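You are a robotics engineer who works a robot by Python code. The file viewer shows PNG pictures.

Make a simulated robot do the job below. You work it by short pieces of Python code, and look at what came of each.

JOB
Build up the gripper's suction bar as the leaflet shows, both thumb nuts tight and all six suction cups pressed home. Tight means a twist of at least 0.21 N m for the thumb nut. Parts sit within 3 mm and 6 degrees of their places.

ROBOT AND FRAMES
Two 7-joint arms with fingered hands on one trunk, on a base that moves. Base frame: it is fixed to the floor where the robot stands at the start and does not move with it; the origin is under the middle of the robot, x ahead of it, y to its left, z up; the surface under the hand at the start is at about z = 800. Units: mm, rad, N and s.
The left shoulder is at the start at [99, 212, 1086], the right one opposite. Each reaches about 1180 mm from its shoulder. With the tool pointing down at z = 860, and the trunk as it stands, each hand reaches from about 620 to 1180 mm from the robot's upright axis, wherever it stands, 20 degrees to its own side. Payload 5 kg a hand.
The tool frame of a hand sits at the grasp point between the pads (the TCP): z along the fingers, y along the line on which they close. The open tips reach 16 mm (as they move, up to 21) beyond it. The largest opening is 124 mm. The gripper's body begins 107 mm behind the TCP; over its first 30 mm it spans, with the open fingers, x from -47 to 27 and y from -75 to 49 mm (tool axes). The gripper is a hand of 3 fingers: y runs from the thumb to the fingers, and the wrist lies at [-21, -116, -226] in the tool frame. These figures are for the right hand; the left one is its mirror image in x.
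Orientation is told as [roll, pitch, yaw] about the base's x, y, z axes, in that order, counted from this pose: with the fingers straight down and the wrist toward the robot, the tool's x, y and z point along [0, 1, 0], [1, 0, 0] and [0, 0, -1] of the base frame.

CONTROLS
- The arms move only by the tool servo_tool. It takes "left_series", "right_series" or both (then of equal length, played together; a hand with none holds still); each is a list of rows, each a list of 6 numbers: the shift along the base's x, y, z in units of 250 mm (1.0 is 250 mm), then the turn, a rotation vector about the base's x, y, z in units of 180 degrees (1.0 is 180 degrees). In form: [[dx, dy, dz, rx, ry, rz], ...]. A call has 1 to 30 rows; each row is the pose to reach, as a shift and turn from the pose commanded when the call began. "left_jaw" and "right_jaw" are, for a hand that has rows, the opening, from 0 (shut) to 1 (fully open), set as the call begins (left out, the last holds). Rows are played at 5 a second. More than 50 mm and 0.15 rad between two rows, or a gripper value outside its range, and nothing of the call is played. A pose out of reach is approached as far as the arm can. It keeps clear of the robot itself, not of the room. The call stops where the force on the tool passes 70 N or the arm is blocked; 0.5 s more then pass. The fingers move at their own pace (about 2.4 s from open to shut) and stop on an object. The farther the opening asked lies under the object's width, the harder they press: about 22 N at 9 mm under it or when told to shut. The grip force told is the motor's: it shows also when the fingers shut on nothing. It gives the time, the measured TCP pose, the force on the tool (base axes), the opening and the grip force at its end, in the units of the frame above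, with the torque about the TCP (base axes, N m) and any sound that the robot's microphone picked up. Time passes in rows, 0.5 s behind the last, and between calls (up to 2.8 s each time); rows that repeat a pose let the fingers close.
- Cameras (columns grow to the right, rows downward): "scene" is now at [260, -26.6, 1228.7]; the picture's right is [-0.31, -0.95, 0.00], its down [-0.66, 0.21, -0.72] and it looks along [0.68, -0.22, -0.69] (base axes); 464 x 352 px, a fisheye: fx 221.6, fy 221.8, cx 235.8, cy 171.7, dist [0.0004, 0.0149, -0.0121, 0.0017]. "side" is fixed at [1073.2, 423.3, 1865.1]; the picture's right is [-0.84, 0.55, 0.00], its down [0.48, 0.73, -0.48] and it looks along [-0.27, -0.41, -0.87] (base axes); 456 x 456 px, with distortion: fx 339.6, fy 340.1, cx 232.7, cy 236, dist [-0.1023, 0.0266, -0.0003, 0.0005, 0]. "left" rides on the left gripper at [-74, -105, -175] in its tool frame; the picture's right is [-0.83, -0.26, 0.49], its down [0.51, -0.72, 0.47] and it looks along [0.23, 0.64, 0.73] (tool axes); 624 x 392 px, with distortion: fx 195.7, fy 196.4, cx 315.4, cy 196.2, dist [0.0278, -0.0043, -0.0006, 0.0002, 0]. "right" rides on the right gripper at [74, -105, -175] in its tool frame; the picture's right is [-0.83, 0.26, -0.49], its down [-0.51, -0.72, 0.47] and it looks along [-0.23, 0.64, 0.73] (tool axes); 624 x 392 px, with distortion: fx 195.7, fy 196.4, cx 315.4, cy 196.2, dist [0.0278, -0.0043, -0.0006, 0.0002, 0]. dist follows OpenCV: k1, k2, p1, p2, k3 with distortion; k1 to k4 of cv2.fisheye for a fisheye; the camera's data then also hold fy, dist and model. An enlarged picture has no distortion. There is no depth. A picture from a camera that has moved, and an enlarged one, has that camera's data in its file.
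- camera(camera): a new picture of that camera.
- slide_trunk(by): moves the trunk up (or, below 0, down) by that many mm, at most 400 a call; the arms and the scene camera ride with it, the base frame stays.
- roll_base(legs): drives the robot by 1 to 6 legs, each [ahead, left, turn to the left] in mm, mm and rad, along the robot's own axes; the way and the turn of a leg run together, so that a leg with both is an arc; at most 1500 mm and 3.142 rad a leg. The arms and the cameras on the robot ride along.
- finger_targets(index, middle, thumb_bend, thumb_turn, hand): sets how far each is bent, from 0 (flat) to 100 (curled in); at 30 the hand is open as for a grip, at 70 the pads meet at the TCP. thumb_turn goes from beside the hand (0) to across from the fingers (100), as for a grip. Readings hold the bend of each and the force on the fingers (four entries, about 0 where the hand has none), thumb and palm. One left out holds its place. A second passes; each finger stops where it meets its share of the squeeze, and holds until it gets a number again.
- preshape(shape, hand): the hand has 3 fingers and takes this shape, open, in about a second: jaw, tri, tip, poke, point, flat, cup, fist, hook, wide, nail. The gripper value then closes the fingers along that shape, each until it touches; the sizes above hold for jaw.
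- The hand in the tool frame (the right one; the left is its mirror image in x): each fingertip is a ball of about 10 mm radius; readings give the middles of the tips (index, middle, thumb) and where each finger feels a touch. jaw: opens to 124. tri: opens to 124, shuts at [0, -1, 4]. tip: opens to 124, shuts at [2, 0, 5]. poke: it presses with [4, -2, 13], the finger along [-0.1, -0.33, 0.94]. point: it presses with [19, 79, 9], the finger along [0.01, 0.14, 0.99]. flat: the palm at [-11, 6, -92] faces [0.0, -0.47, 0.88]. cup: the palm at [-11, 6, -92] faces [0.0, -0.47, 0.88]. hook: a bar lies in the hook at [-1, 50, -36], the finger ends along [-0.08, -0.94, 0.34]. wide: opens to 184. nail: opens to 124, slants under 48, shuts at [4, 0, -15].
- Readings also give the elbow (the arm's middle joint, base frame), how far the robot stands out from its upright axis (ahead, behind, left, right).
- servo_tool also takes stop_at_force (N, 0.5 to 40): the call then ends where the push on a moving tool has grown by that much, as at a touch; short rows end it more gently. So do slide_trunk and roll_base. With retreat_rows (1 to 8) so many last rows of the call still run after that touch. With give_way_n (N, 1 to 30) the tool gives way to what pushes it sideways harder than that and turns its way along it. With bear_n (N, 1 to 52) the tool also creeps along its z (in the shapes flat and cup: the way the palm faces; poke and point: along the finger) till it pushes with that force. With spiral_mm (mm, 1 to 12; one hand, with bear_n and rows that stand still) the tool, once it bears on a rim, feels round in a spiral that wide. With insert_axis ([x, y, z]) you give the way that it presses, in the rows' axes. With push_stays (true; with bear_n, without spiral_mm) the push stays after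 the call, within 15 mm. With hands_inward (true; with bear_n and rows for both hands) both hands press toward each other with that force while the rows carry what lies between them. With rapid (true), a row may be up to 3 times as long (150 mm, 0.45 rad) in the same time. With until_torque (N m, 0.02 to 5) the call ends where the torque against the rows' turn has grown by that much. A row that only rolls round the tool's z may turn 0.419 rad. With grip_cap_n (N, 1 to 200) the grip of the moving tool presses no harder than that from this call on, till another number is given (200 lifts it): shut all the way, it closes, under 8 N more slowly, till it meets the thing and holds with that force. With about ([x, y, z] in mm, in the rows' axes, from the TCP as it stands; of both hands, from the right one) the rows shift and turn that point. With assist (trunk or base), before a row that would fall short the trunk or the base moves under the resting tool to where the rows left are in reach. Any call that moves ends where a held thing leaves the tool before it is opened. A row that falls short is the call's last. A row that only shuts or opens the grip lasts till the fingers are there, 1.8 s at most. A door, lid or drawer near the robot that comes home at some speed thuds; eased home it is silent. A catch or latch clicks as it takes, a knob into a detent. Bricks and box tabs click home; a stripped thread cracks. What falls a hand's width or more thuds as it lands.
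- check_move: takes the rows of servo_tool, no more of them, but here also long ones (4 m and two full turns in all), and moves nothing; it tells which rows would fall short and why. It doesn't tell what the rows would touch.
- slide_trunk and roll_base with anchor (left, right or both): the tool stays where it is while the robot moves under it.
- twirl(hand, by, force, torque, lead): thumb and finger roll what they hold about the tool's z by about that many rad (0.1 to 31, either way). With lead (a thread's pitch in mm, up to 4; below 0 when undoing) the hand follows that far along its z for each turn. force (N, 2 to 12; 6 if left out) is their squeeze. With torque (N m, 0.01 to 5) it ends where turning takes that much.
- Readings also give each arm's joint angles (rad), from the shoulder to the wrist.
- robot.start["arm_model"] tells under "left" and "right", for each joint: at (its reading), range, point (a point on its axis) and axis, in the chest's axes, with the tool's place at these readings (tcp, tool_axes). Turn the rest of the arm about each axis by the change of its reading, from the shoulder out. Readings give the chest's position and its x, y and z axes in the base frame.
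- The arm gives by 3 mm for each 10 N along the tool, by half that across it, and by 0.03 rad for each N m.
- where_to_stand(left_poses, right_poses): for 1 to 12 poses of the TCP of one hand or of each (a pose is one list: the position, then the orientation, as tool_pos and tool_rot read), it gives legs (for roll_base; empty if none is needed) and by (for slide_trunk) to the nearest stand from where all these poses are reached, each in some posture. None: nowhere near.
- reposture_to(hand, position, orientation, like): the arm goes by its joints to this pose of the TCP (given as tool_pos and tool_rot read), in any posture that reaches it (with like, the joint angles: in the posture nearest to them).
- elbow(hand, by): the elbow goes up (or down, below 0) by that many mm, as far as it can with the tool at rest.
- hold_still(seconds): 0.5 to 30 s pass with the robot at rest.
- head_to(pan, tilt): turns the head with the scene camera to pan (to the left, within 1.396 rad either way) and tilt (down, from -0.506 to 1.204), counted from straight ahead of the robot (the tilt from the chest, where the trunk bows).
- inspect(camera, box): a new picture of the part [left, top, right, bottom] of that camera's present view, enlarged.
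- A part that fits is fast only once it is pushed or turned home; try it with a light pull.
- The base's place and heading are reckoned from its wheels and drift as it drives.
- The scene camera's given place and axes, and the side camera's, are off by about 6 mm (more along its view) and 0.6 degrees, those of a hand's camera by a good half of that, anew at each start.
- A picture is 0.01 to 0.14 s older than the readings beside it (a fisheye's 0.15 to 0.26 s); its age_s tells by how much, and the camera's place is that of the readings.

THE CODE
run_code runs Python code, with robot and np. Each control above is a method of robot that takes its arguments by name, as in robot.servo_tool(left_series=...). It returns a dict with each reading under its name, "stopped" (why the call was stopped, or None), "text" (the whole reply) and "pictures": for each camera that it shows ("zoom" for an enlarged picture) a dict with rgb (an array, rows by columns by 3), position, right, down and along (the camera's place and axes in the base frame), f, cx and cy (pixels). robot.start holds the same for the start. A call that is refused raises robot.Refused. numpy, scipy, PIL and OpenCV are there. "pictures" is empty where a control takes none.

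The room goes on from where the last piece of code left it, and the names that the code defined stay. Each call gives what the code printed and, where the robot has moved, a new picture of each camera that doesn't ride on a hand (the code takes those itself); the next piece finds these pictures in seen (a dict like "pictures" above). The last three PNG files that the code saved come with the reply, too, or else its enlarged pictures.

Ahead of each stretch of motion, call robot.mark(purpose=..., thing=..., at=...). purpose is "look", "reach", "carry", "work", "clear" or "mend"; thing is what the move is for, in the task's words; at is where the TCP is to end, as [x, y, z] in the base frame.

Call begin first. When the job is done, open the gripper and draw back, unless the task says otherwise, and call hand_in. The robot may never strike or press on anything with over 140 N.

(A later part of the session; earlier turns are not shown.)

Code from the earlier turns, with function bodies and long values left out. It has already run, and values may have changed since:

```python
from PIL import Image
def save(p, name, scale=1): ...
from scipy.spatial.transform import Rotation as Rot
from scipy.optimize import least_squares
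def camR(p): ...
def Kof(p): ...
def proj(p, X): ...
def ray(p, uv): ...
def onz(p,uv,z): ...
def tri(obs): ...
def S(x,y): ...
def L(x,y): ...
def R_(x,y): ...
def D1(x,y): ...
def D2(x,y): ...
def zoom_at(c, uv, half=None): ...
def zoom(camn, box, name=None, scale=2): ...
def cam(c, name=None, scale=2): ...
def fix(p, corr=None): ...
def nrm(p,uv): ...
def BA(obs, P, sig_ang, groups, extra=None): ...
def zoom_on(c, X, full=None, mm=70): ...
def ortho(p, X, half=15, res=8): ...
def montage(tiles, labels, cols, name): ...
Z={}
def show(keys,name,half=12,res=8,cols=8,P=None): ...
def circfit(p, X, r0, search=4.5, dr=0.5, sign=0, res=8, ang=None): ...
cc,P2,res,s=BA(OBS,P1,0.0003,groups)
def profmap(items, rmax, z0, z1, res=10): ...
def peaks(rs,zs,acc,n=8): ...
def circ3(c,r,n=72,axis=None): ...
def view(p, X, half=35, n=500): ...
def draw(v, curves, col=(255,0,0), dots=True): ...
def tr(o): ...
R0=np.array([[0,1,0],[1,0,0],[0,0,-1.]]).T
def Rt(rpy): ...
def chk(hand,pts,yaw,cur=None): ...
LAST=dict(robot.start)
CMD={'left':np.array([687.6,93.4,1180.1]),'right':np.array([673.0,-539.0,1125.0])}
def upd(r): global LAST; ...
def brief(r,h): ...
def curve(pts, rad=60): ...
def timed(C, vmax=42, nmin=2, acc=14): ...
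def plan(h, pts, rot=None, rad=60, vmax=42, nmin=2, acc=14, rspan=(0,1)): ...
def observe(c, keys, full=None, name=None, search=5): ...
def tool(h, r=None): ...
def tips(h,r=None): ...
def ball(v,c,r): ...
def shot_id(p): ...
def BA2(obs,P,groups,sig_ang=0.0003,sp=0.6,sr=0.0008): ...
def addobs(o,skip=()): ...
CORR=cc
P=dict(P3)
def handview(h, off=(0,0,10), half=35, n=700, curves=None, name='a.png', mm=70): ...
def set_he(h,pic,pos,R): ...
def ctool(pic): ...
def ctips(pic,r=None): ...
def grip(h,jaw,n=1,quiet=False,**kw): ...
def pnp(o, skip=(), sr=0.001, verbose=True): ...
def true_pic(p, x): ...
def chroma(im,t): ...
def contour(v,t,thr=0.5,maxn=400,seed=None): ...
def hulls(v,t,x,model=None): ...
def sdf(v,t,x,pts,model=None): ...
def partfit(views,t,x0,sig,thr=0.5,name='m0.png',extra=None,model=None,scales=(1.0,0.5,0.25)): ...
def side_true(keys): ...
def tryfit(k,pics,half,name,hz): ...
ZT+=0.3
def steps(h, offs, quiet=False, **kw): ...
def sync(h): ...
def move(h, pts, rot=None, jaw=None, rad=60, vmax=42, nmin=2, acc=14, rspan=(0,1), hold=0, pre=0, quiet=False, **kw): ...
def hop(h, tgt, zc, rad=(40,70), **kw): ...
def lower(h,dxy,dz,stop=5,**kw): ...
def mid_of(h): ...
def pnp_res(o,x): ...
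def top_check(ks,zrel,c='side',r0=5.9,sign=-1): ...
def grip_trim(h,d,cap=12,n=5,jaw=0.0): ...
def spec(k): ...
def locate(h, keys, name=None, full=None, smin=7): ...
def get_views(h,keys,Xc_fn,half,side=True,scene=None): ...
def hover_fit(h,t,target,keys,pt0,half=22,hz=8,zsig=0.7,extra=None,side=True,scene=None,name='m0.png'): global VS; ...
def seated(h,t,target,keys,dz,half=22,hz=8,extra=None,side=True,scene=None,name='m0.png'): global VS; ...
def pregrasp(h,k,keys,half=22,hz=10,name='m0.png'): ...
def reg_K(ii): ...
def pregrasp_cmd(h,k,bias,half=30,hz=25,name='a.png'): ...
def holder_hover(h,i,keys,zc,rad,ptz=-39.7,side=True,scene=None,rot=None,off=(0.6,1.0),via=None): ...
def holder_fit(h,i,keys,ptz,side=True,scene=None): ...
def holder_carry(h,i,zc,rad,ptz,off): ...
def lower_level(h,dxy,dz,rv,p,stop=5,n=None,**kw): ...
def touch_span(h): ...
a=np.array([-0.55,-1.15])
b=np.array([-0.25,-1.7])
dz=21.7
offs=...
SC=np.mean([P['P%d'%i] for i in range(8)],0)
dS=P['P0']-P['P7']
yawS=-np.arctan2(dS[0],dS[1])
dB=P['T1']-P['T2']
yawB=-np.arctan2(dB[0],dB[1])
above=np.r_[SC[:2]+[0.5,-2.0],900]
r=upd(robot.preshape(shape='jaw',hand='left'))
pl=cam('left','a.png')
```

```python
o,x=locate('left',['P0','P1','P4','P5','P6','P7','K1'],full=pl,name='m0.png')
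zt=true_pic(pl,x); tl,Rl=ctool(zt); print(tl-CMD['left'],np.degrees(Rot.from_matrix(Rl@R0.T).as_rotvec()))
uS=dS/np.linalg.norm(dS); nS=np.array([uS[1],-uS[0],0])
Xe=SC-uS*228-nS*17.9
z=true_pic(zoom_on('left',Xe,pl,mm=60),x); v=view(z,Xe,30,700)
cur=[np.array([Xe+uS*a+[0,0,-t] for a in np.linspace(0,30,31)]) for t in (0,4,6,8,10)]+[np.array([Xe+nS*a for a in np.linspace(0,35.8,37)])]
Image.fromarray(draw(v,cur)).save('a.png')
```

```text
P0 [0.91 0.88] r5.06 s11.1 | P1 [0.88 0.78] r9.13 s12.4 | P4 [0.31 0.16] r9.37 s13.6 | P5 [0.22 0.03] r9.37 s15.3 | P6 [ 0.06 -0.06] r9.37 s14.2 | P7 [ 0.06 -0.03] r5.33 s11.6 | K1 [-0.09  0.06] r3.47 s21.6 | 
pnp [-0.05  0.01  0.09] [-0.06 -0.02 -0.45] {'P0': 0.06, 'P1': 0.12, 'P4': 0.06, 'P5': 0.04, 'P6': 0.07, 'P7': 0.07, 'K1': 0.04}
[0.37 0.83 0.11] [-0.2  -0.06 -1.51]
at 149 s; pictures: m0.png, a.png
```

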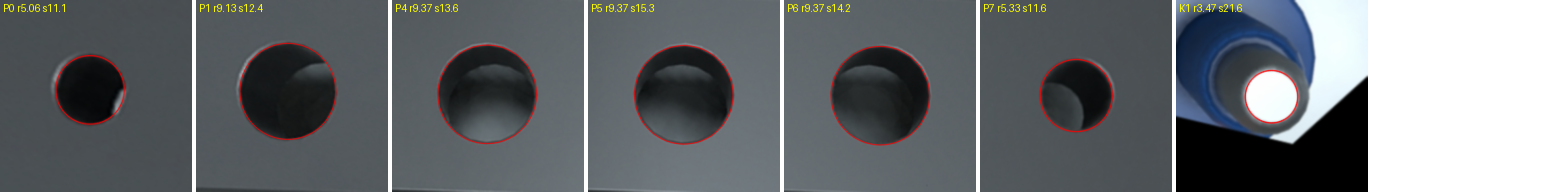

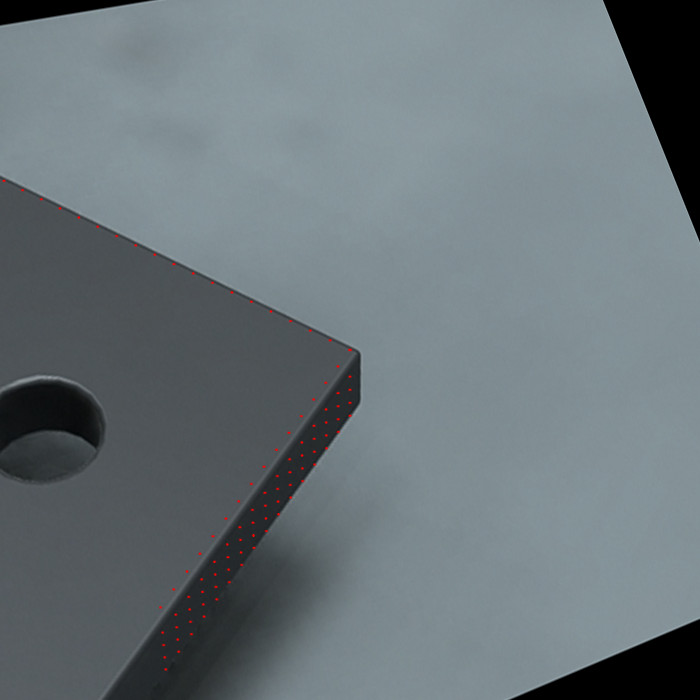

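```python
tgt=np.array([CMD['left'][0],CMD['left'][1],831.2])
r=move('left',[tgt],jaw=0.44,acc=7)
z,v,im=handview('left',off=(0,0,5),half=50,mm=110,name='a.png')
o,x=locate('left',['P0','P1','P4','P5','P6','P7'])
tl,Rl=ctool(true_pic(z,x)); print(tl-CMD['left'],tl-SC,np.degrees(Rot.from_matrix(Rl@R0.T).as_rotvec()))
```

```text
rows 7 dt 1.9 t 150.5 stopped: None | tool_pos=[947.3, 213.6, 831.6] tool_rot=[-0.004, 0.002, -0.027] ft_force=[-0.2, -0.4, 0.0] wrist_torque=[0.0, -0.02, 0.03] finger_gap=53.8 gripper_force=0.1 fingertips=[[-7.8, 35.8, 4.6], [15.3, 35.5, 5.4], [-0.3, -39.0, 3.9]] finger forces=[0.0, 0.1, 0.0, 0.1, 0.0, 0.0]
P0 [0.03 0.34] r5.03 s13.0 | P1 [0.   0.25] r9.10 s12.4 | P4 [-0.44 -0.47] r9.31 s13.5 | P5 [-0.47 -0.62] r9.34 s14.0 | P6 [-0.5  -0.91] r9.22 s13.8 | P7 [-0.5 -1. ] r5.15 s9.8 | 
pnp [-0.02 -0.    0.06] [ 0.71  0.56 -0.54] {'P0': 0.06, 'P1': 0.08, 'P4': 0.1, 'P5': 0.07, 'P6': 0.06, 'P7': 0.04}
[ 0.49  0.43 -0.05] [ 0.99 -1.57 -0.11] [-0.16  0.05 -1.5 ]
at 150 s; pictures: scene, side, a.png
```

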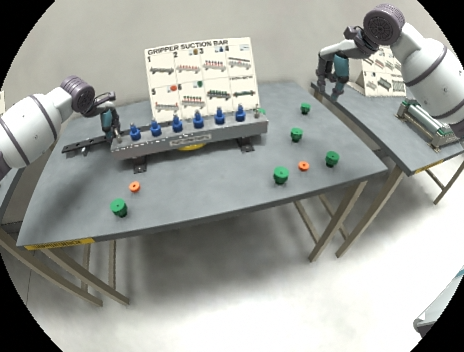

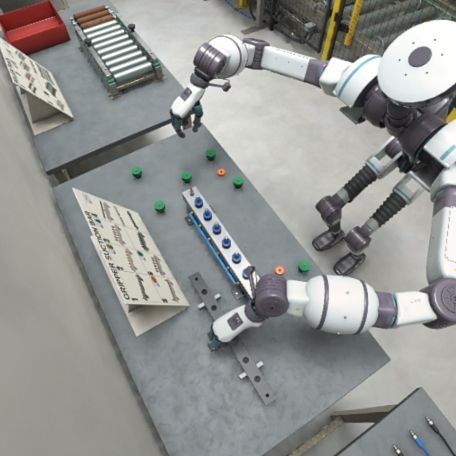

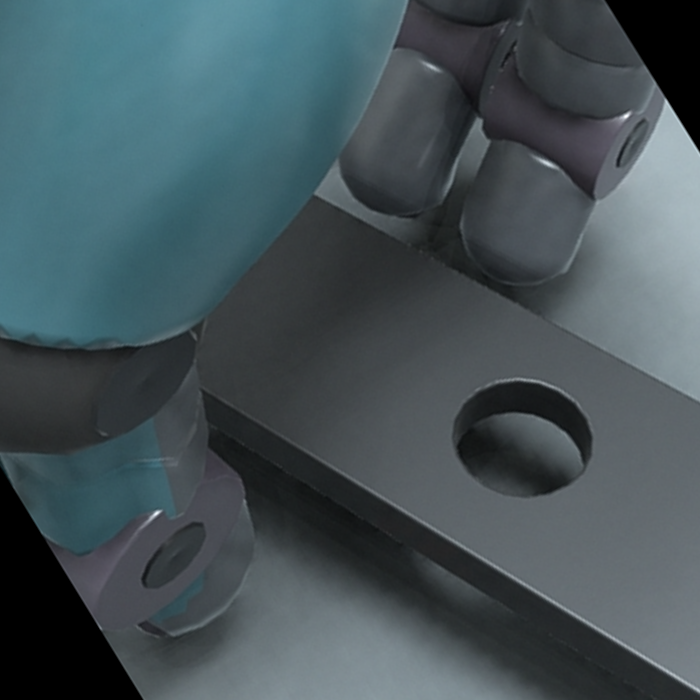

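```python
r=grip('left',0.0,grip_cap_n=24); print(r['left_touch'])
o=observe('left',['P0','P1','P4','P5','P6','P7'])
z,v,im=handview('left',off=(0,0,5),half=50,mm=110,name='a.png')
os_=observe('side',['P0','P1','P2','P5','P6','P7'],name='m0.png')
```

```text
t 152.0 stopped: None | tool_pos=[947.2, 213.6, 831.1] tool_rot=[-0.004, 0.002, -0.027] ft_force=[-0.2, 0.7, 0.2] wrist_torque=[-0.01, 0.02, -0.01] finger_gap=32.4 gripper_force=22.3 fingertips=[[-8.6, 24.4, 5.8], [15.1, 24.5, 3.9], [0.3, -27.8, 4.1]] finger forces=[13.1, 6.2, 0.1, 0.0, 19.1, 0.1]
[[-9.1, 17.0, 4.9], [15.1, 18.3, 3.7], [-0.2, -20.3, 4.6]]
P0 [0.66 0.41] r5.03 s13.5 | P1 [0.34 0.31] r9.10 s12.0 | P4 [-1.16 -0.38] r9.34 s13.5 | P5 [-1.53 -0.53] r9.34 s14.8 | P6 [-1.91 -0.81] r9.19 s12.9 | P7 [-2.25 -0.91] r5.15 s10.2 | 
P0 [0.62 0.  ] r5.36 s13.8 | P1 [0.44 0.06] r9.40 s13.6 | P2 [0.16 0.09] r9.37 s13.0 | P5 [-1.03  0.16] r9.34 s12.0 | P6 [-1.38 -0.03] r9.28 s11.2 | P7 [-1.62  0.  ] r5.21 s11.4 |
at 152 s; pictures: scene, side, a.png, m0.png
```

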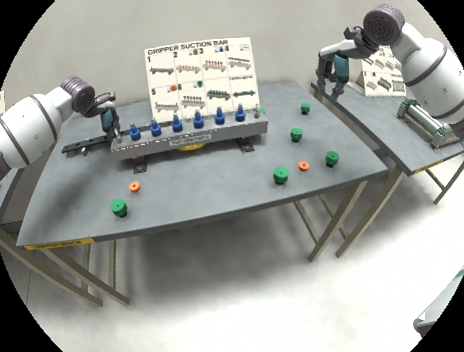

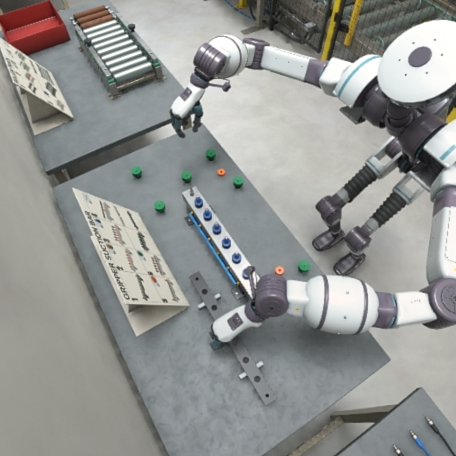

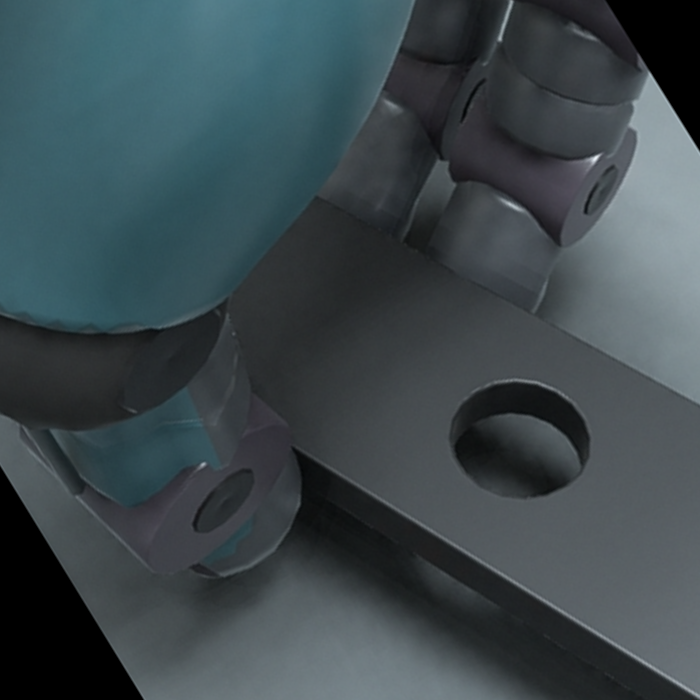

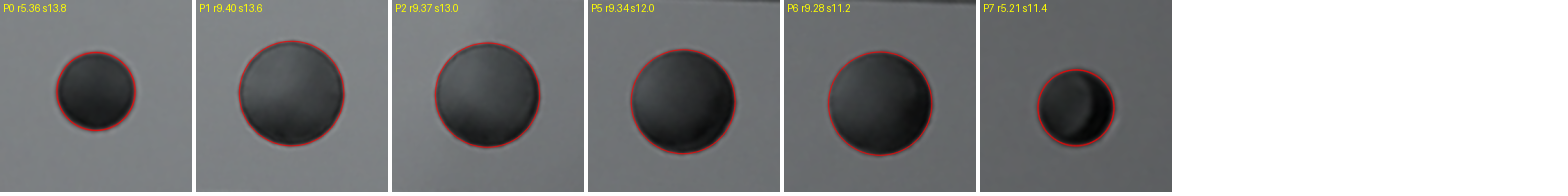

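```python
BC=(P['T1']+P['T2'])/2
tgt=np.array([BC[0]+0.3+1.5-0.5,BC[1]-0.1-1.57,953.0])
robot.mark(purpose='carry',thing='strip',at=[tgt[0],tgt[1],914.0])
r=hop('left',tgt,978,rad=(75,35),rot=yawS+np.radians(0.35),vmax=36,acc=8,hold=2)
print(r.get('left_mean force'),r.get('left_touch'))
pl=cam('left','a.png'); pr=cam('right','b.png')
```

```text
rows 19 dt 3.9 t 155.9 stopped: None | tool_pos=[804.3, -52.2, 953.6] tool_rot=[-0.002, 0.002, -0.028] ft_force=[0.3, -0.2, -2.0] wrist_torque=[0.0, -0.01, 0.0] finger_gap=31.4 gripper_force=21.8 fingertips=[[-8.8, 24.0, 4.5], [16.2, 25.1, 5.0], [0.3, -27.8, 4.1]] finger forces=[13.3, 6.3, 0.0, 0.0, 19.5, 0.1]
[-0.25, -0.33, -1.65] [[-8.8, 17.3, 4.4], [15.6, 16.2, 5.0], [0.0, -20.9, 4.4]]
at 156 s; pictures: scene, side, a.png, b.png
```

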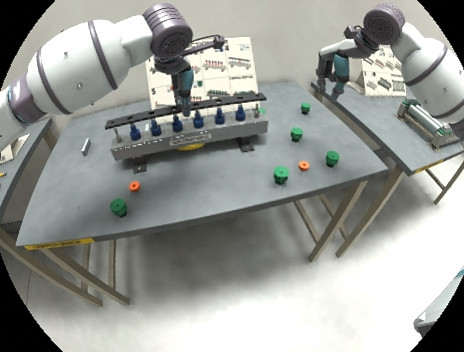

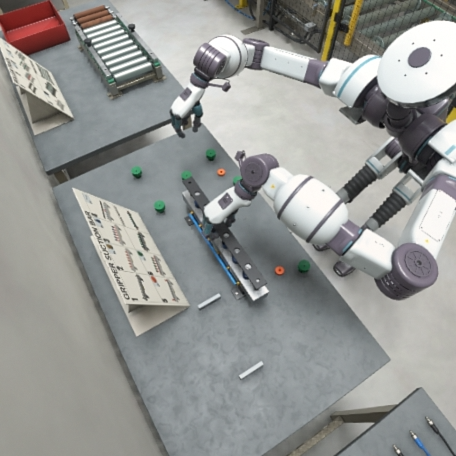

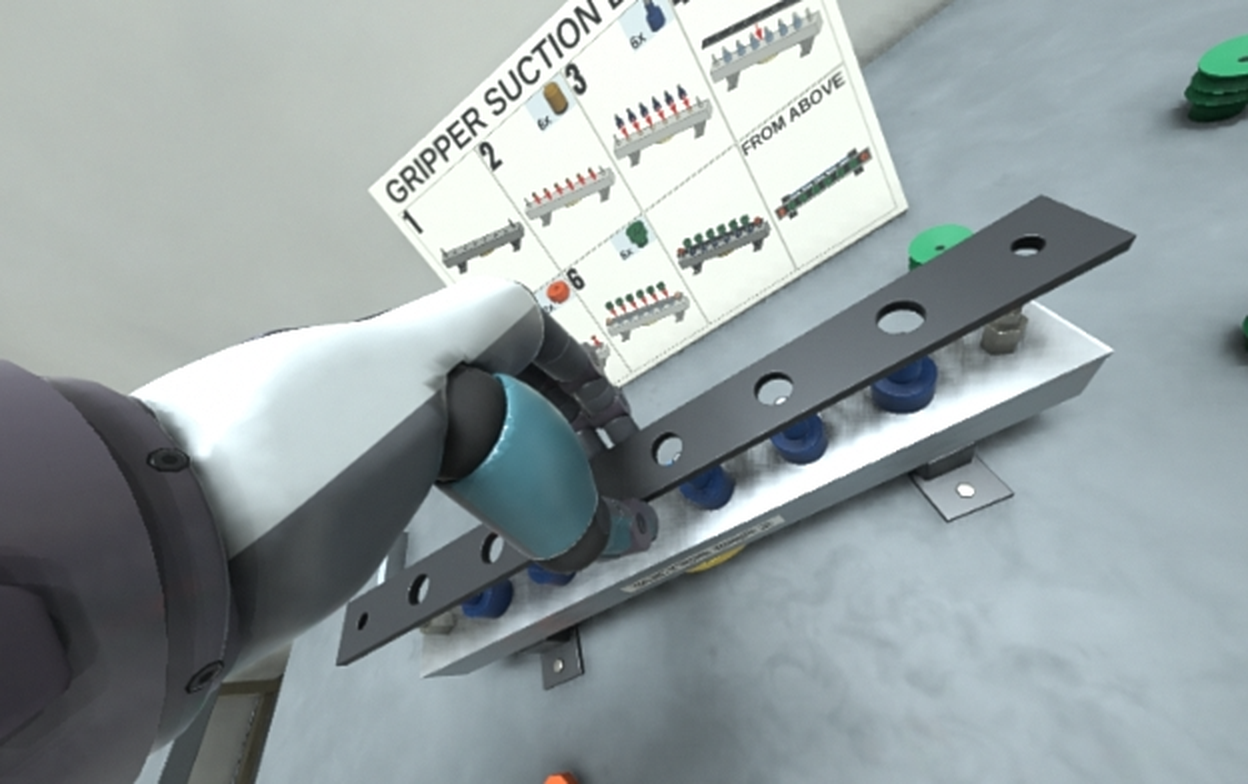

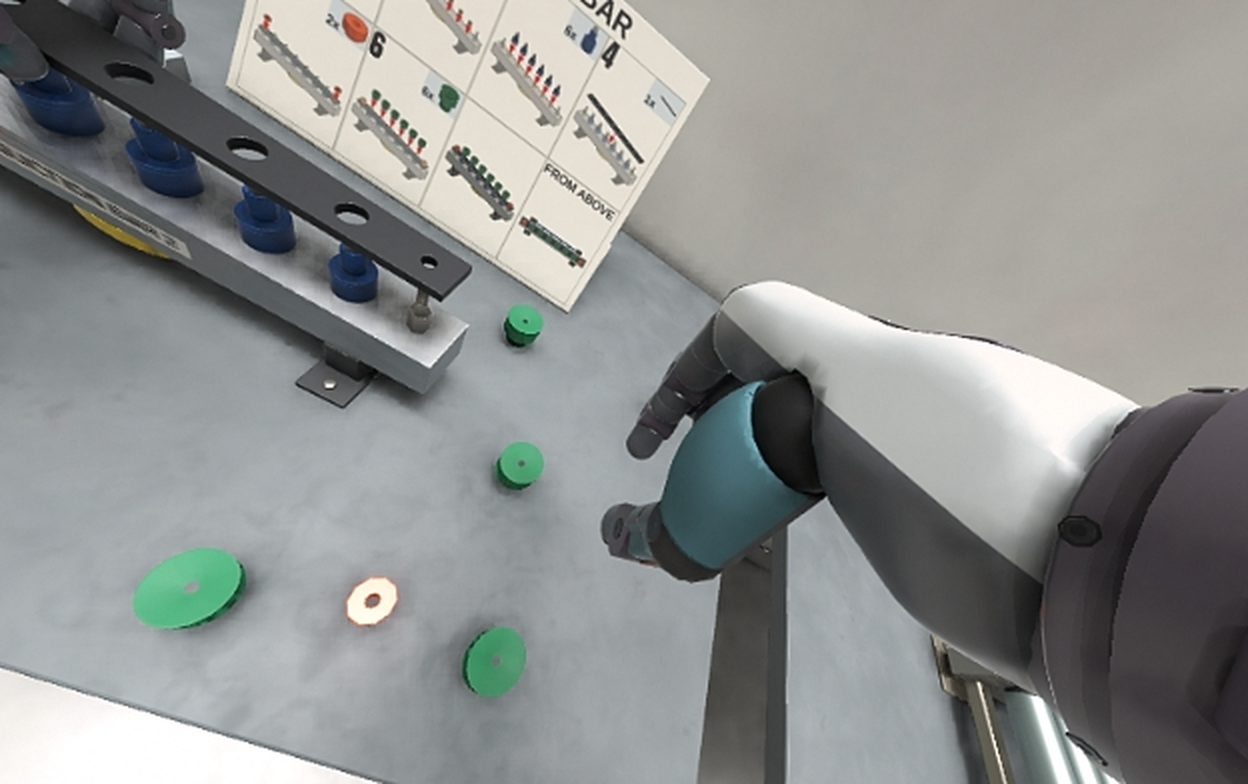

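```python
uB=dB/np.linalg.norm(dB); nB=np.array([uB[1],-uB[0],0])
sv=np.array([(P['P%d'%i]-SC)@uS for i in range(8)]); print(sv)
_spec1=spec
def spec(k):
    if k in('Q0','Q7'): return 5.25,1
    if k[0]=='Q': return 9.25,0
    return _spec1(k)
def strip_pts(x):
    u=Rot.from_euler('z',x[3]).apply(uB)+[0,0,x[4]]
    return BC*[1,1,0]+x[:3]+np.outer(sv,u)
def strip_fit(z0,cams):
    x0=np.array([0,0,z0,0,0.]); 
    for i,X in enumerate(strip_pts(x0)): P['Q%d'%i]=X
    obs=[]; vis=[];lab=[]
    for c,(keys,qs) in cams.items():
        full=cam(c); xs=np.zeros(6)
        if keys: _,xs=locate(c,keys,full=full)
        o=observe(c,['Q%d'%i for i in qs],full,search=7)
        for k,f in o.items():
            vis.append(f['vis']); lab.append(c+k+' %.1f'%f['s'])
            if f['s']>7.5: p=fix(true_pic(f['p'],xs)); obs.append((c,int(k[1]),p['position'],ray(p,f['uv'])))
    def e(x):
        X=strip_pts(x); return np.array([np.cross(X[i]-o-(x[5:8] if c=='left' else 0),d) for c,i,o,d in obs])
    s=least_squares(lambda x:np.r_[e(x).ravel()/.15,x[5:8]/1.0],np.r_[x0,0,0,0],loss='soft_l1',f_scale=2,x_scale=[1,1,1,.005,.005,1,1,1]); x=s.x
    print('res',[(c[:2],i,round(float(n),2)) for (c,i,_,_),n in zip(obs,np.linalg.norm(e(x),axis=1))])
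    print('offset',x[:3],'yaw',np.degrees(x[3]).round(3),'slope',np.degrees(x[4]).round(3),'leftcam',x[5:])
    X=strip_pts(x); names=['T1','K1','K2','K3','K4','K5','K6','T2']
    for i,k in enumerate(names): print(k,X[i]-P[k]*[1,1,0],end=' ')
    montage(vis,lab,8,'m0.png'); return x,X
xs,XS=strip_fit(953,{'side':(None,[0,1,2,3,6,7]),'right':(['C2','C3','C4','C6','N2'],[4,5,6,7]),'left':(None,[0,1,4,5,6,7])})
```

```text
[ 207.49  155.27   93.16   31.03  -31.03  -93.15 -155.3  -207.48]
Q0 [0.06 0.78] r5.59 s9.5 | Q1 [-0.16  0.66] r9.14 s10.9 | Q2 [0.38 0.5 ] r9.23 s9.4 | Q3 [0.34 0.09] r9.17 s7.2 | Q6 [ 1.06 -0.94] r9.14 s9.2 | Q7 [ 1.28 -1.12] r5.17 s8.4 | 
C2 [ 0.56 -1.06] r19.95 s13.4 | C3 [ 0.97 -0.91] r19.95 s10.9 | C4 [ 0.66 -0.62] r19.92 s11.9 | C6 [ 0.19 -0.47] r19.89 s11.6 | N2 [ 0.78 -0.94] r4.40 s14.7 | 
pnp [ 0.02 -0.03 -0.1 ] [-0.96  0.85  0.38] {'C2': 0.06, 'C3': 0.08, 'C4': 0.02, 'C6': 0.04, 'N2': 0.04}
Q4 [ 1.19 -0.66] r9.08 s9.8 | Q5 [ 1.94 -0.28] r9.14 s12.7 | Q6 [ 2.75 -0.09] r9.17 s13.5 | Q7 [ 3.47 -0.12] r5.17 s10.7 | 
Q0 [-0.62  1.25] r4.99 s12.9 | Q1 [-0.19  1.78] r9.05 s13.3 | Q4 [1.5  1.88] r9.23 s14.1 | Q5 [2.09 1.31] r9.26 s14.8 | Q6 [2.59 0.62] r9.29 s14.6 | Q7 [ 3.   -0.12] r5.23 s9.4 | 
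res [('si', 0, 0.26), ('si', 1, 0.34), ('si', 2, 0.15), ('si', 6, 0.21), ('si', 7, 0.08), ('ri', 4, 0.1), ('ri', 5, 0.08), ('ri', 6, 0.1), ('ri', 7, 0.13), ('le', 0, 0.08), ('le', 1, 0.07), ('le', 4, 0.03), ('le', 5, 0.09), ('le', 6, 0.03), ('le', 7, 0.13)]
offset [  0.7    0.16 953.19] yaw 0.301 slope -0.375 leftcam [ 0.14 -1.42 -0.88]
T1 [ -0.39   0.17 951.83] K1 [ -1.08  -0.21 952.17] K2 [ -0.13   0.03 952.58] K3 [ -0.06   0.83 952.99] K4 [  0.53   0.17 953.4 ] K5 [  0.75   0.66 953.8 ] K6 [  0.75   0.64 954.21] T2 [  1.79   0.16 954.55]
at 156 s; pictures: m0.png
```

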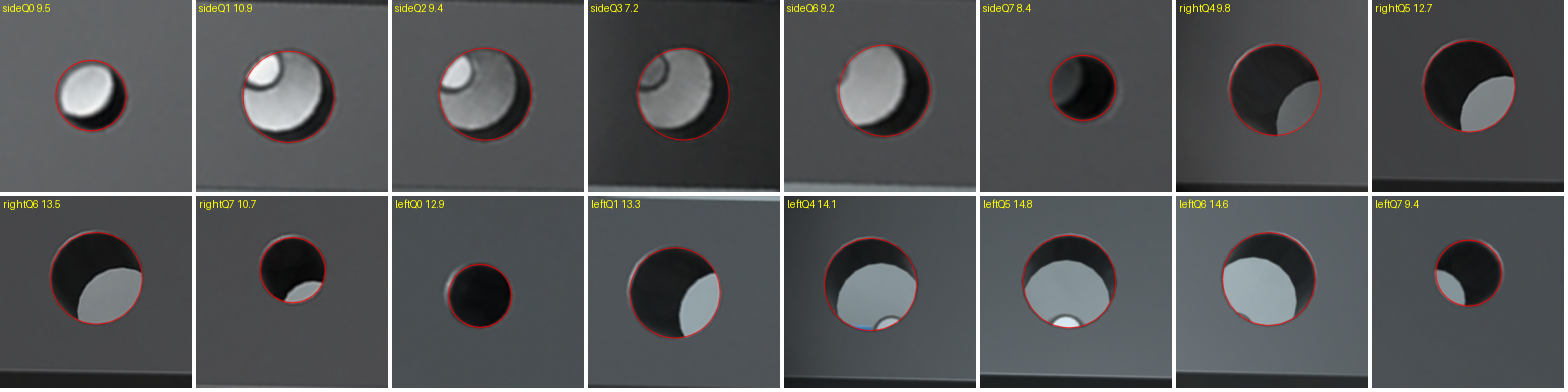

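```python
r=lower_level('left',[-0.4,-0.3],12.5,np.radians([0.375,0,-0.30]),[-1.5,1.6,0],stop=5,n=5)
xs,XS=strip_fit(940.5,{'side':(None,[0,1,2,6,7]),'right':(['C2','C3','C4','C6','N2'],[4,5,6,7]),'left':(None,[0,1,4,5,6,7])})
```

```text
t 157.2 stopped: None | tool_pos=[803.5, -52.7, 941.1] tool_rot=[0.004, 0.001, -0.029] ft_force=[-0.2, 0.0, -2.9] wrist_torque=[0.02, 0.0, -0.01] finger_gap=31.4 gripper_force=21.8 fingertips=[[-8.8, 24.0, 4.5], [16.2, 25.1, 5.0], [0.3, -27.8, 4.1]] finger forces=[13.3, 6.2, 0.0, 0.0, 19.6, 0.0]
Q0 [-0.84  0.62] r5.56 s9.4 | Q1 [-0.81  0.34] r9.20 s10.6 | Q2 [-0.44  0.28] r9.23 s9.6 | Q6 [ 0.94 -0.09] r9.14 s8.7 | Q7 [1.16 0.03] r5.17 s6.5 | 
C2 [ 0.53 -1.03] r19.95 s13.0 | C3 [ 0.94 -0.88] r19.95 s10.3 | C4 [ 0.62 -0.56] r19.92 s12.1 | C6 [ 0.16 -0.47] r19.89 s11.8 | N2 [ 0.72 -0.91] r4.37 s14.8 | 
pnp [ 0.02 -0.03 -0.1 ] [-0.93  0.81  0.38] {'C2': 0.06, 'C3': 0.09, 'C4': 0.06, 'C6': 0.04, 'N2': 0.02}
Q4 [ 0.59 -0.56] r9.17 s11.5 | Q5 [ 1.03 -0.59] r9.20 s13.7 | Q6 [ 1.41 -0.59] r9.17 s13.2 | Q7 [ 1.47 -0.69] r5.38 s10.6 | 
Q0 [-0.72  2.69] r5.05 s13.0 | Q1 [-0.53  2.34] r9.14 s12.6 | Q4 [0.12 1.84] r9.29 s11.8 | Q5 [0.38 1.78] r9.35 s13.4 | Q6 [0.78 1.81] r9.17 s13.2 | Q7 [0.84 2.22] r5.38 s9.6 | 
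res [('si', 0, 0.43), ('si', 1, 0.21), ('si', 2, 0.15), ('si', 6, 0.33), ('ri', 4, 0.05), ('ri', 5, 0.12), ('ri', 6, 0.15), ('ri', 7, 0.22), ('le', 0, 0.09), ('le', 1, 0.05), ('le', 4, 0.05), ('le', 5, 0.09), ('le', 6, 0.09), ('le', 7, 0.17)]
offset [  0.29   0.35 940.82] yaw 0.301 slope 0.094 leftcam [ 0.28 -1.5   0.25]
T1 [ -0.8    0.36 941.16] K1 [ -1.49  -0.01 941.07] K2 [ -0.54   0.22 940.97] K3 [ -0.47   1.02 940.87] K4 [  0.12   0.36 940.77] K5 [  0.34   0.85 940.67] K6 [  0.34   0.83 940.57] T2 [  1.38   0.35 940.48]
at 157 s; pictures: scene, side, m0.png
```

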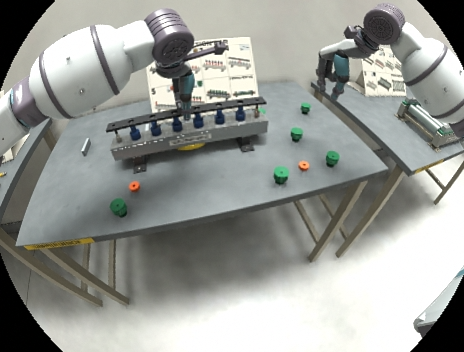

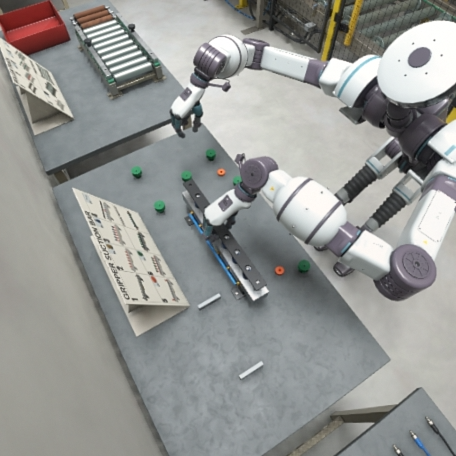

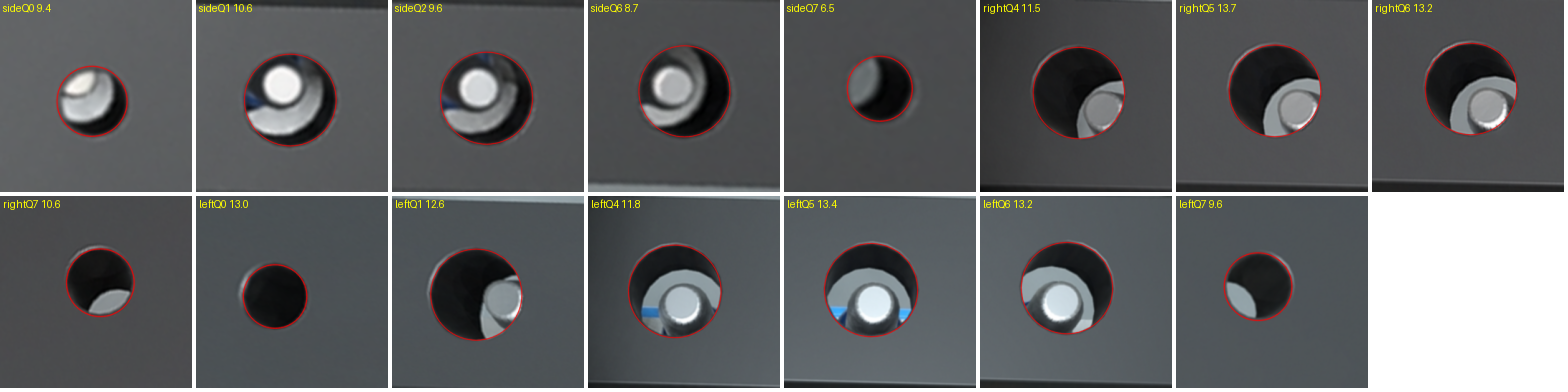

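```python
r=lower_level('left',[0.0,-0.5],26.0,np.radians([0,0,-0.30]),[-1.5,1.6,0],stop=6,n=10)
xs,XS=strip_fit(914.8 if not r['stopped'] else r['left_tool_pos'][2],{'side':(None,[0,1,2,6,7]),'right':(['C2','C3','C4','C6','N2'],[4,5,6,7]),'left':(None,[0,1,4,5,6,7])})
pr=cam('right'); Xm=(P['B5']+P['B6'])/2+[0,0,22]
Image.fromarray(view(zoom_on('right',Xm+[0,-25,0],pr,mm=190),Xm+[0,-25,0],90,900)['rgb']).save('a.png')
```

```text
t 159.5 stopped: None | tool_pos=[803.6, -53.6, 915.6] tool_rot=[0.005, -0.001, -0.036] ft_force=[0.4, -0.2, -1.8] wrist_torque=[0.0, 0.0, 0.0] finger_gap=31.4 gripper_force=22.2 fingertips=[[-8.8, 24.0, 4.5], [16.2, 24.5, 5.1], [0.3, -27.8, 4.1]] finger forces=[13.4, 6.3, 0.1, 0.0, 19.7, 0.0]
Q0 [ 0.44 -0.97] r5.50 s6.5 | Q1 [ 0.25 -0.88] r9.47 s6.9 | Q2 [ 0.19 -1.16] r9.44 s6.2 | Q6 [-0.06 -1.06] r9.38 s4.7 | Q7 [-0.31 -1.12] r5.32 s3.4 | 
C2 [ 0.53 -1.06] r19.95 s12.9 | C3 [ 0.94 -0.91] r19.95 s10.7 | C4 [ 0.62 -0.62] r19.92 s11.9 | C6 [ 0.12 -0.47] r19.89 s11.0 | N2 [ 0.72 -0.97] r4.37 s14.8 | 
pnp [ 0.02 -0.03 -0.1 ] [-0.95  0.85  0.38] {'C2': 0.06, 'C3': 0.07, 'C4': 0.03, 'C6': 0.05, 'N2': 0.03}
Q4 [ 0.44 -1.59] r9.29 s6.9 | Q5 [ 0.38 -1.66] r9.29 s7.2 | Q6 [ 0.28 -1.69] r9.29 s7.2 | Q7 [ 0.16 -1.69] r5.32 s7.1 | 
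Q0 [2.31 0.41] r5.29 s5.6 | Q1 [2.41 0.56] r9.29 s7.6 | Q4 [1.88 0.38] r9.23 s7.3 | Q5 [1.84 0.72] r9.35 s9.0 | Q6 [1.75 0.94] r9.38 s8.0 | Q7 [1.59 1.28] r5.35 s6.3 | 
res [('le', 1, 0.0), ('le', 5, 0.02), ('le', 6, 0.01)]
offset [  2.27   0.67 914.46] yaw -0.066 slope 0.096 leftcam [-0.  0. -0.]
T1 [  2.51   0.64 914.81] K1 [  1.49   0.28 914.72] K2 [  2.04   0.52 914.62] K3 [  1.72   1.34 914.51] K4 [  1.91   0.69 914.41] K5 [  1.73   1.19 914.31] K6 [  1.33   1.18 914.21] T2 [  2.03   0.71 914.12]
at 159 s; pictures: scene, side, m0.png, a.png
```

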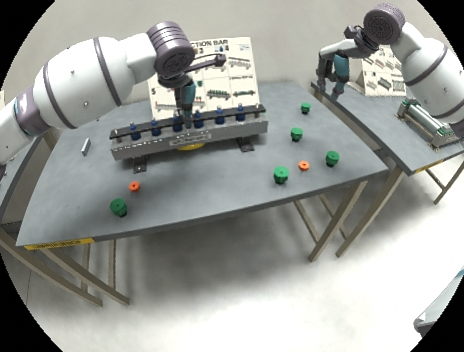

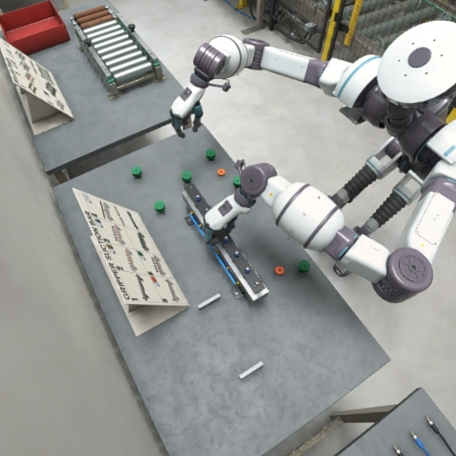

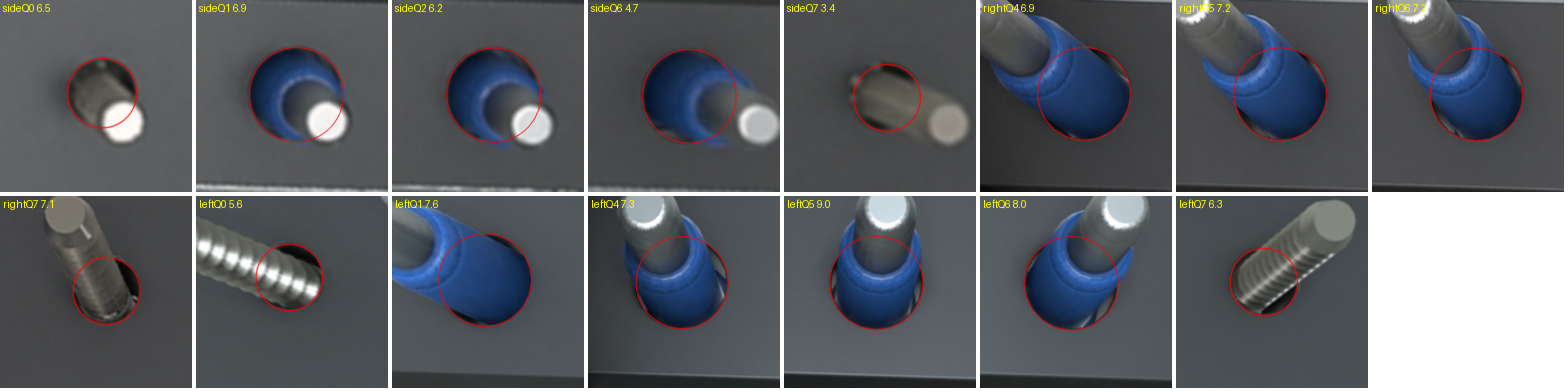

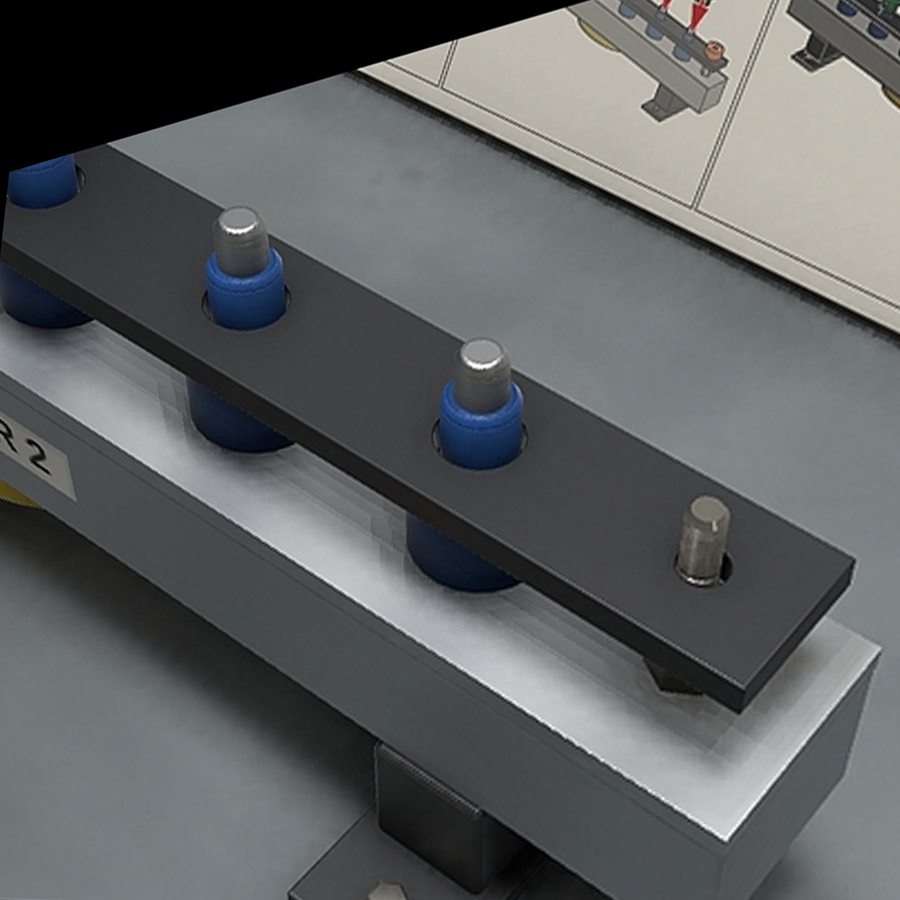

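```python
r=steps('left',[[0,0.4,-0.6],[0,0.6,-1.2],[0,0.6,-1.8],[0,0.6,-2.3],[0,0.6,-2.3]],stop_at_force=4)
if r['stopped']: sync('left')
```

```text
t 160.6 stopped: None | tool_pos=[804.3, -53.2, 913.5] tool_rot=[0.005, -0.001, -0.036] ft_force=[-0.4, 0.3, -0.4] wrist_torque=[-0.02, 0.03, -0.01] finger_gap=31.4 gripper_force=22.0 fingertips=[[-8.8, 24.0, 4.5], [16.2, 24.5, 5.1], [0.3, -27.8, 4.1]] finger forces=[13.4, 6.4, 0.0, 0.0, 20.0, 0.0]
   mean None touch [[-7.6, 16.8, 5.8], [16.5, 16.7, 5.2], [0.2, -21.1, 4.0]] cmd [803.83 -52.52 912.19]
at 161 s; pictures: scene, side
```

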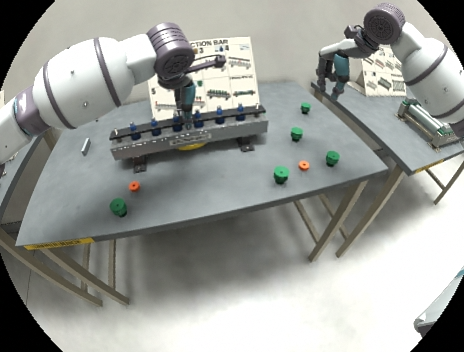

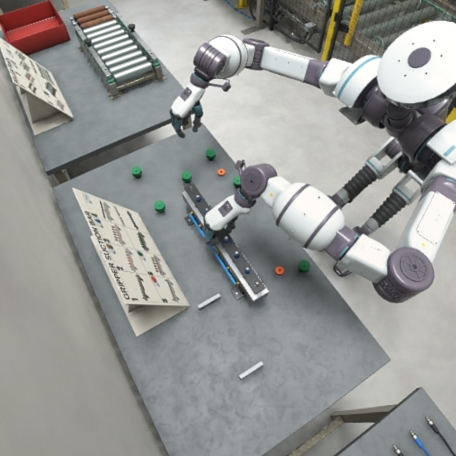

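```python
def nut_angle(k,pics):
    best=None
    for a0 in (0,0.2,0.4):
        x0=np.r_[P[k][:2],ZT,0,0,a0]; vs=[view(p,x0[:3]+[0,0,10],24,400) for p in pics]
        x,_=partfit(vs,'N',x0,[1,1,1,.003,.003,5],name=None,thr=0.4)
        c=[contour(v,'N',0.4) for v in vs]; e=np.mean([np.mean(np.minimum(np.abs(sdf(v,'N',x,cc)),.5)) for v,cc in zip(vs,c)])
        if best is None or e<best[0]: best=(e,x)
    print(k,best[0].round(3),best[1][:3]-x0[:3],np.degrees(best[1][5])%36); return best[1][5]
aN1=nut_angle('N1',[Z['N1','left'],Z['N1','side'],Z['N1','scene']]); aN2=nut_angle('N2',[Z['N2','right'],Z['N2','side'],Z['N2','scene']])
yaw=((np.degrees(aN1)+18+18)%36-18); print('yaw',yaw); yaw=np.radians(yaw)
Rz=Rot.from_euler('z',yaw)
tgt=np.r_[P['N1'][:2]-Rz.apply([-1.2,-1.2,0])[:2]+[0.2,0.2],817.4]
robot.mark(purpose='clear',thing='strip',at=[770,0,970])
c0=CMD['left'].copy()
r=move('left',[[c0[0],c0[1],968],[770,0,972]],rad=25,jaw=0.42,pre=1,acc=11)
robot.mark(purpose='reach',thing='thumb nut',at=list(tgt))
r=upd(robot.preshape(shape='tip',hand='left'))
r=move('left',[[tgt[0],tgt[1],945],tgt],rad=70,rot=yaw,rspan=(0,0.7),jaw=0.34,acc=7)
pt=pregrasp('left','N1',['C1','C2','N2','C4'],half=26,hz=12,name='a.png')
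```

```text
N1 0.205 [ 0.11 -0.19  0.26] 7.4988419181084796
N2 0.277 [ 0.   -0.07  0.07] 3.2881897744340662
yaw -10.501158081891518
rows 8 dt 3.0 t 163.6 stopped: None | tool_pos=[770.5, -0.8, 972.0] tool_rot=[0.004, -0.004, -0.036] ft_force=[0.1, 0.0, 0.5] wrist_torque=[-0.02, 0.0, -0.02] finger_gap=51.5 gripper_force=0.0 fingertips=[[-8.7, 36.2, 5.3], [16.3, 34.7, 5.5], [0.0, -36.9, 3.6]] finger forces=[0.0, 0.0, 0.1, 0.0, 0.1, 0.1]
rows 13 dt 3.2 t 167.7 stopped: None | tool_pos=[688.1, 129.4, 818.1] tool_rot=[-0.004, -0.003, -0.183] ft_force=[0.3, -0.5, 0.6] wrist_torque=[0.03, 0.01, 0.0] finger_gap=42.1 gripper_force=0.1 fingertips=[[-0.8, 30.7, 4.9], [12.8, -3.5, -56.7], [0.8, -32.0, 3.4]] finger forces=[0.0, 0.0, 0.0, 0.0, 0.0, 0.1]
C1 [1.59 0.97] r20.13 s12.1 | 
pnp [-0.  0.  0.] [-1.36 -0.54 -0.72] {'C1': 0.01}
true-CMD [-0.15 -0.22  0.57] part-map [ 0.2 -0.2  0. ] part-tool [ -1.26  -1.14 -19.  ]
at 168 s; pictures: scene, side, a.png
```

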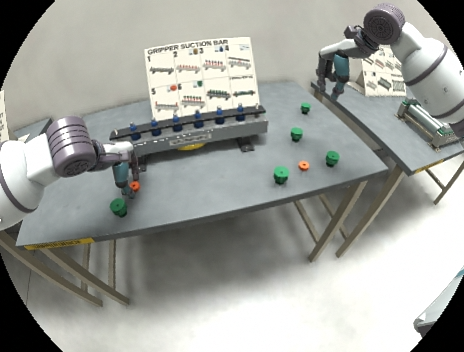

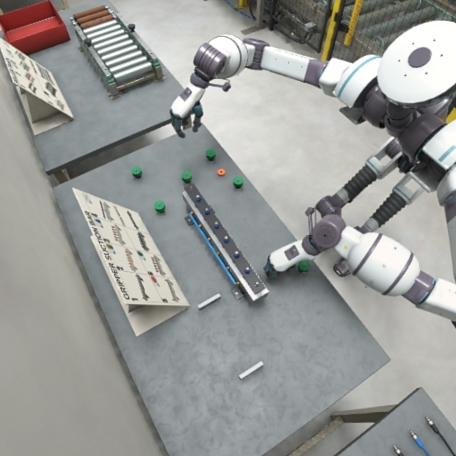

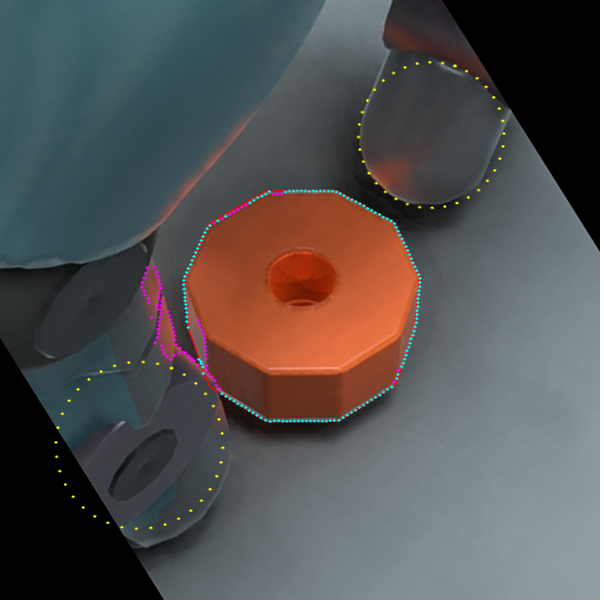

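```python
r=steps('left',[[0,-0.2,-1.3],[0,-0.2,-2.1]],stop_at_force=2.5)
if r['stopped']: sync('left')
r=grip('left',0.0,grip_cap_n=10); print(r['left_touch'])
xx,tl=hover_fit('left','N',np.r_[P['N1'][:2],ZT],['C1'],np.array([-1.3,-1,-17.0]),half=26,hz=10)
```

```text
t 168.3 stopped: None | tool_pos=[688.9, 129.0, 816.6] tool_rot=[-0.004, -0.003, -0.183] ft_force=[-0.4, 0.2, 0.8] wrist_torque=[-0.01, -0.03, -0.01] finger_gap=42.1 gripper_force=0.2 fingertips=[[-0.8, 30.7, 4.9], [12.8, -3.5, -56.7], [0.8, -32.0, 3.4]] finger forces=[1.6, 0.1, 0.0, 0.0, 0.0, 0.0]
   mean None touch [[-5.1, 33.6, 17.2], None, None] cmd [688.33 128.95 815.3 ]
t 170.0 stopped: None | tool_pos=[688.8, 129.3, 816.8] tool_rot=[-0.004, -0.004, -0.183] ft_force=[0.7, 1.3, 1.9] wrist_torque=[-0.01, -0.1, -0.01] finger_gap=22.8 gripper_force=10.0 fingertips=[[-1.6, 20.1, 5.0], [13.9, -4.4, -64.1], [0.3, -23.1, 2.7]] finger forces=[11.4, 0.0, 0.0, 0.1, 8.6, 0.1]
[[-3.3, 15.8, 8.1], None, [0.5, -15.2, 3.3]]
C1 [-0.03  1.84] r20.16 s12.0 | 
pnp [-0. -0. -0.] [ 0.26 -1.38 -0.74] {'C1': 0.01}
true-CMD [-0.28 -0.19  1.61] part-target [ 1.34 -0.32 -0.22] tilt [-0.11  0.61  5.71] part-tool [  0.02  -1.09 -18.16]
at 170 s; pictures: scene, side, m0.png
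```

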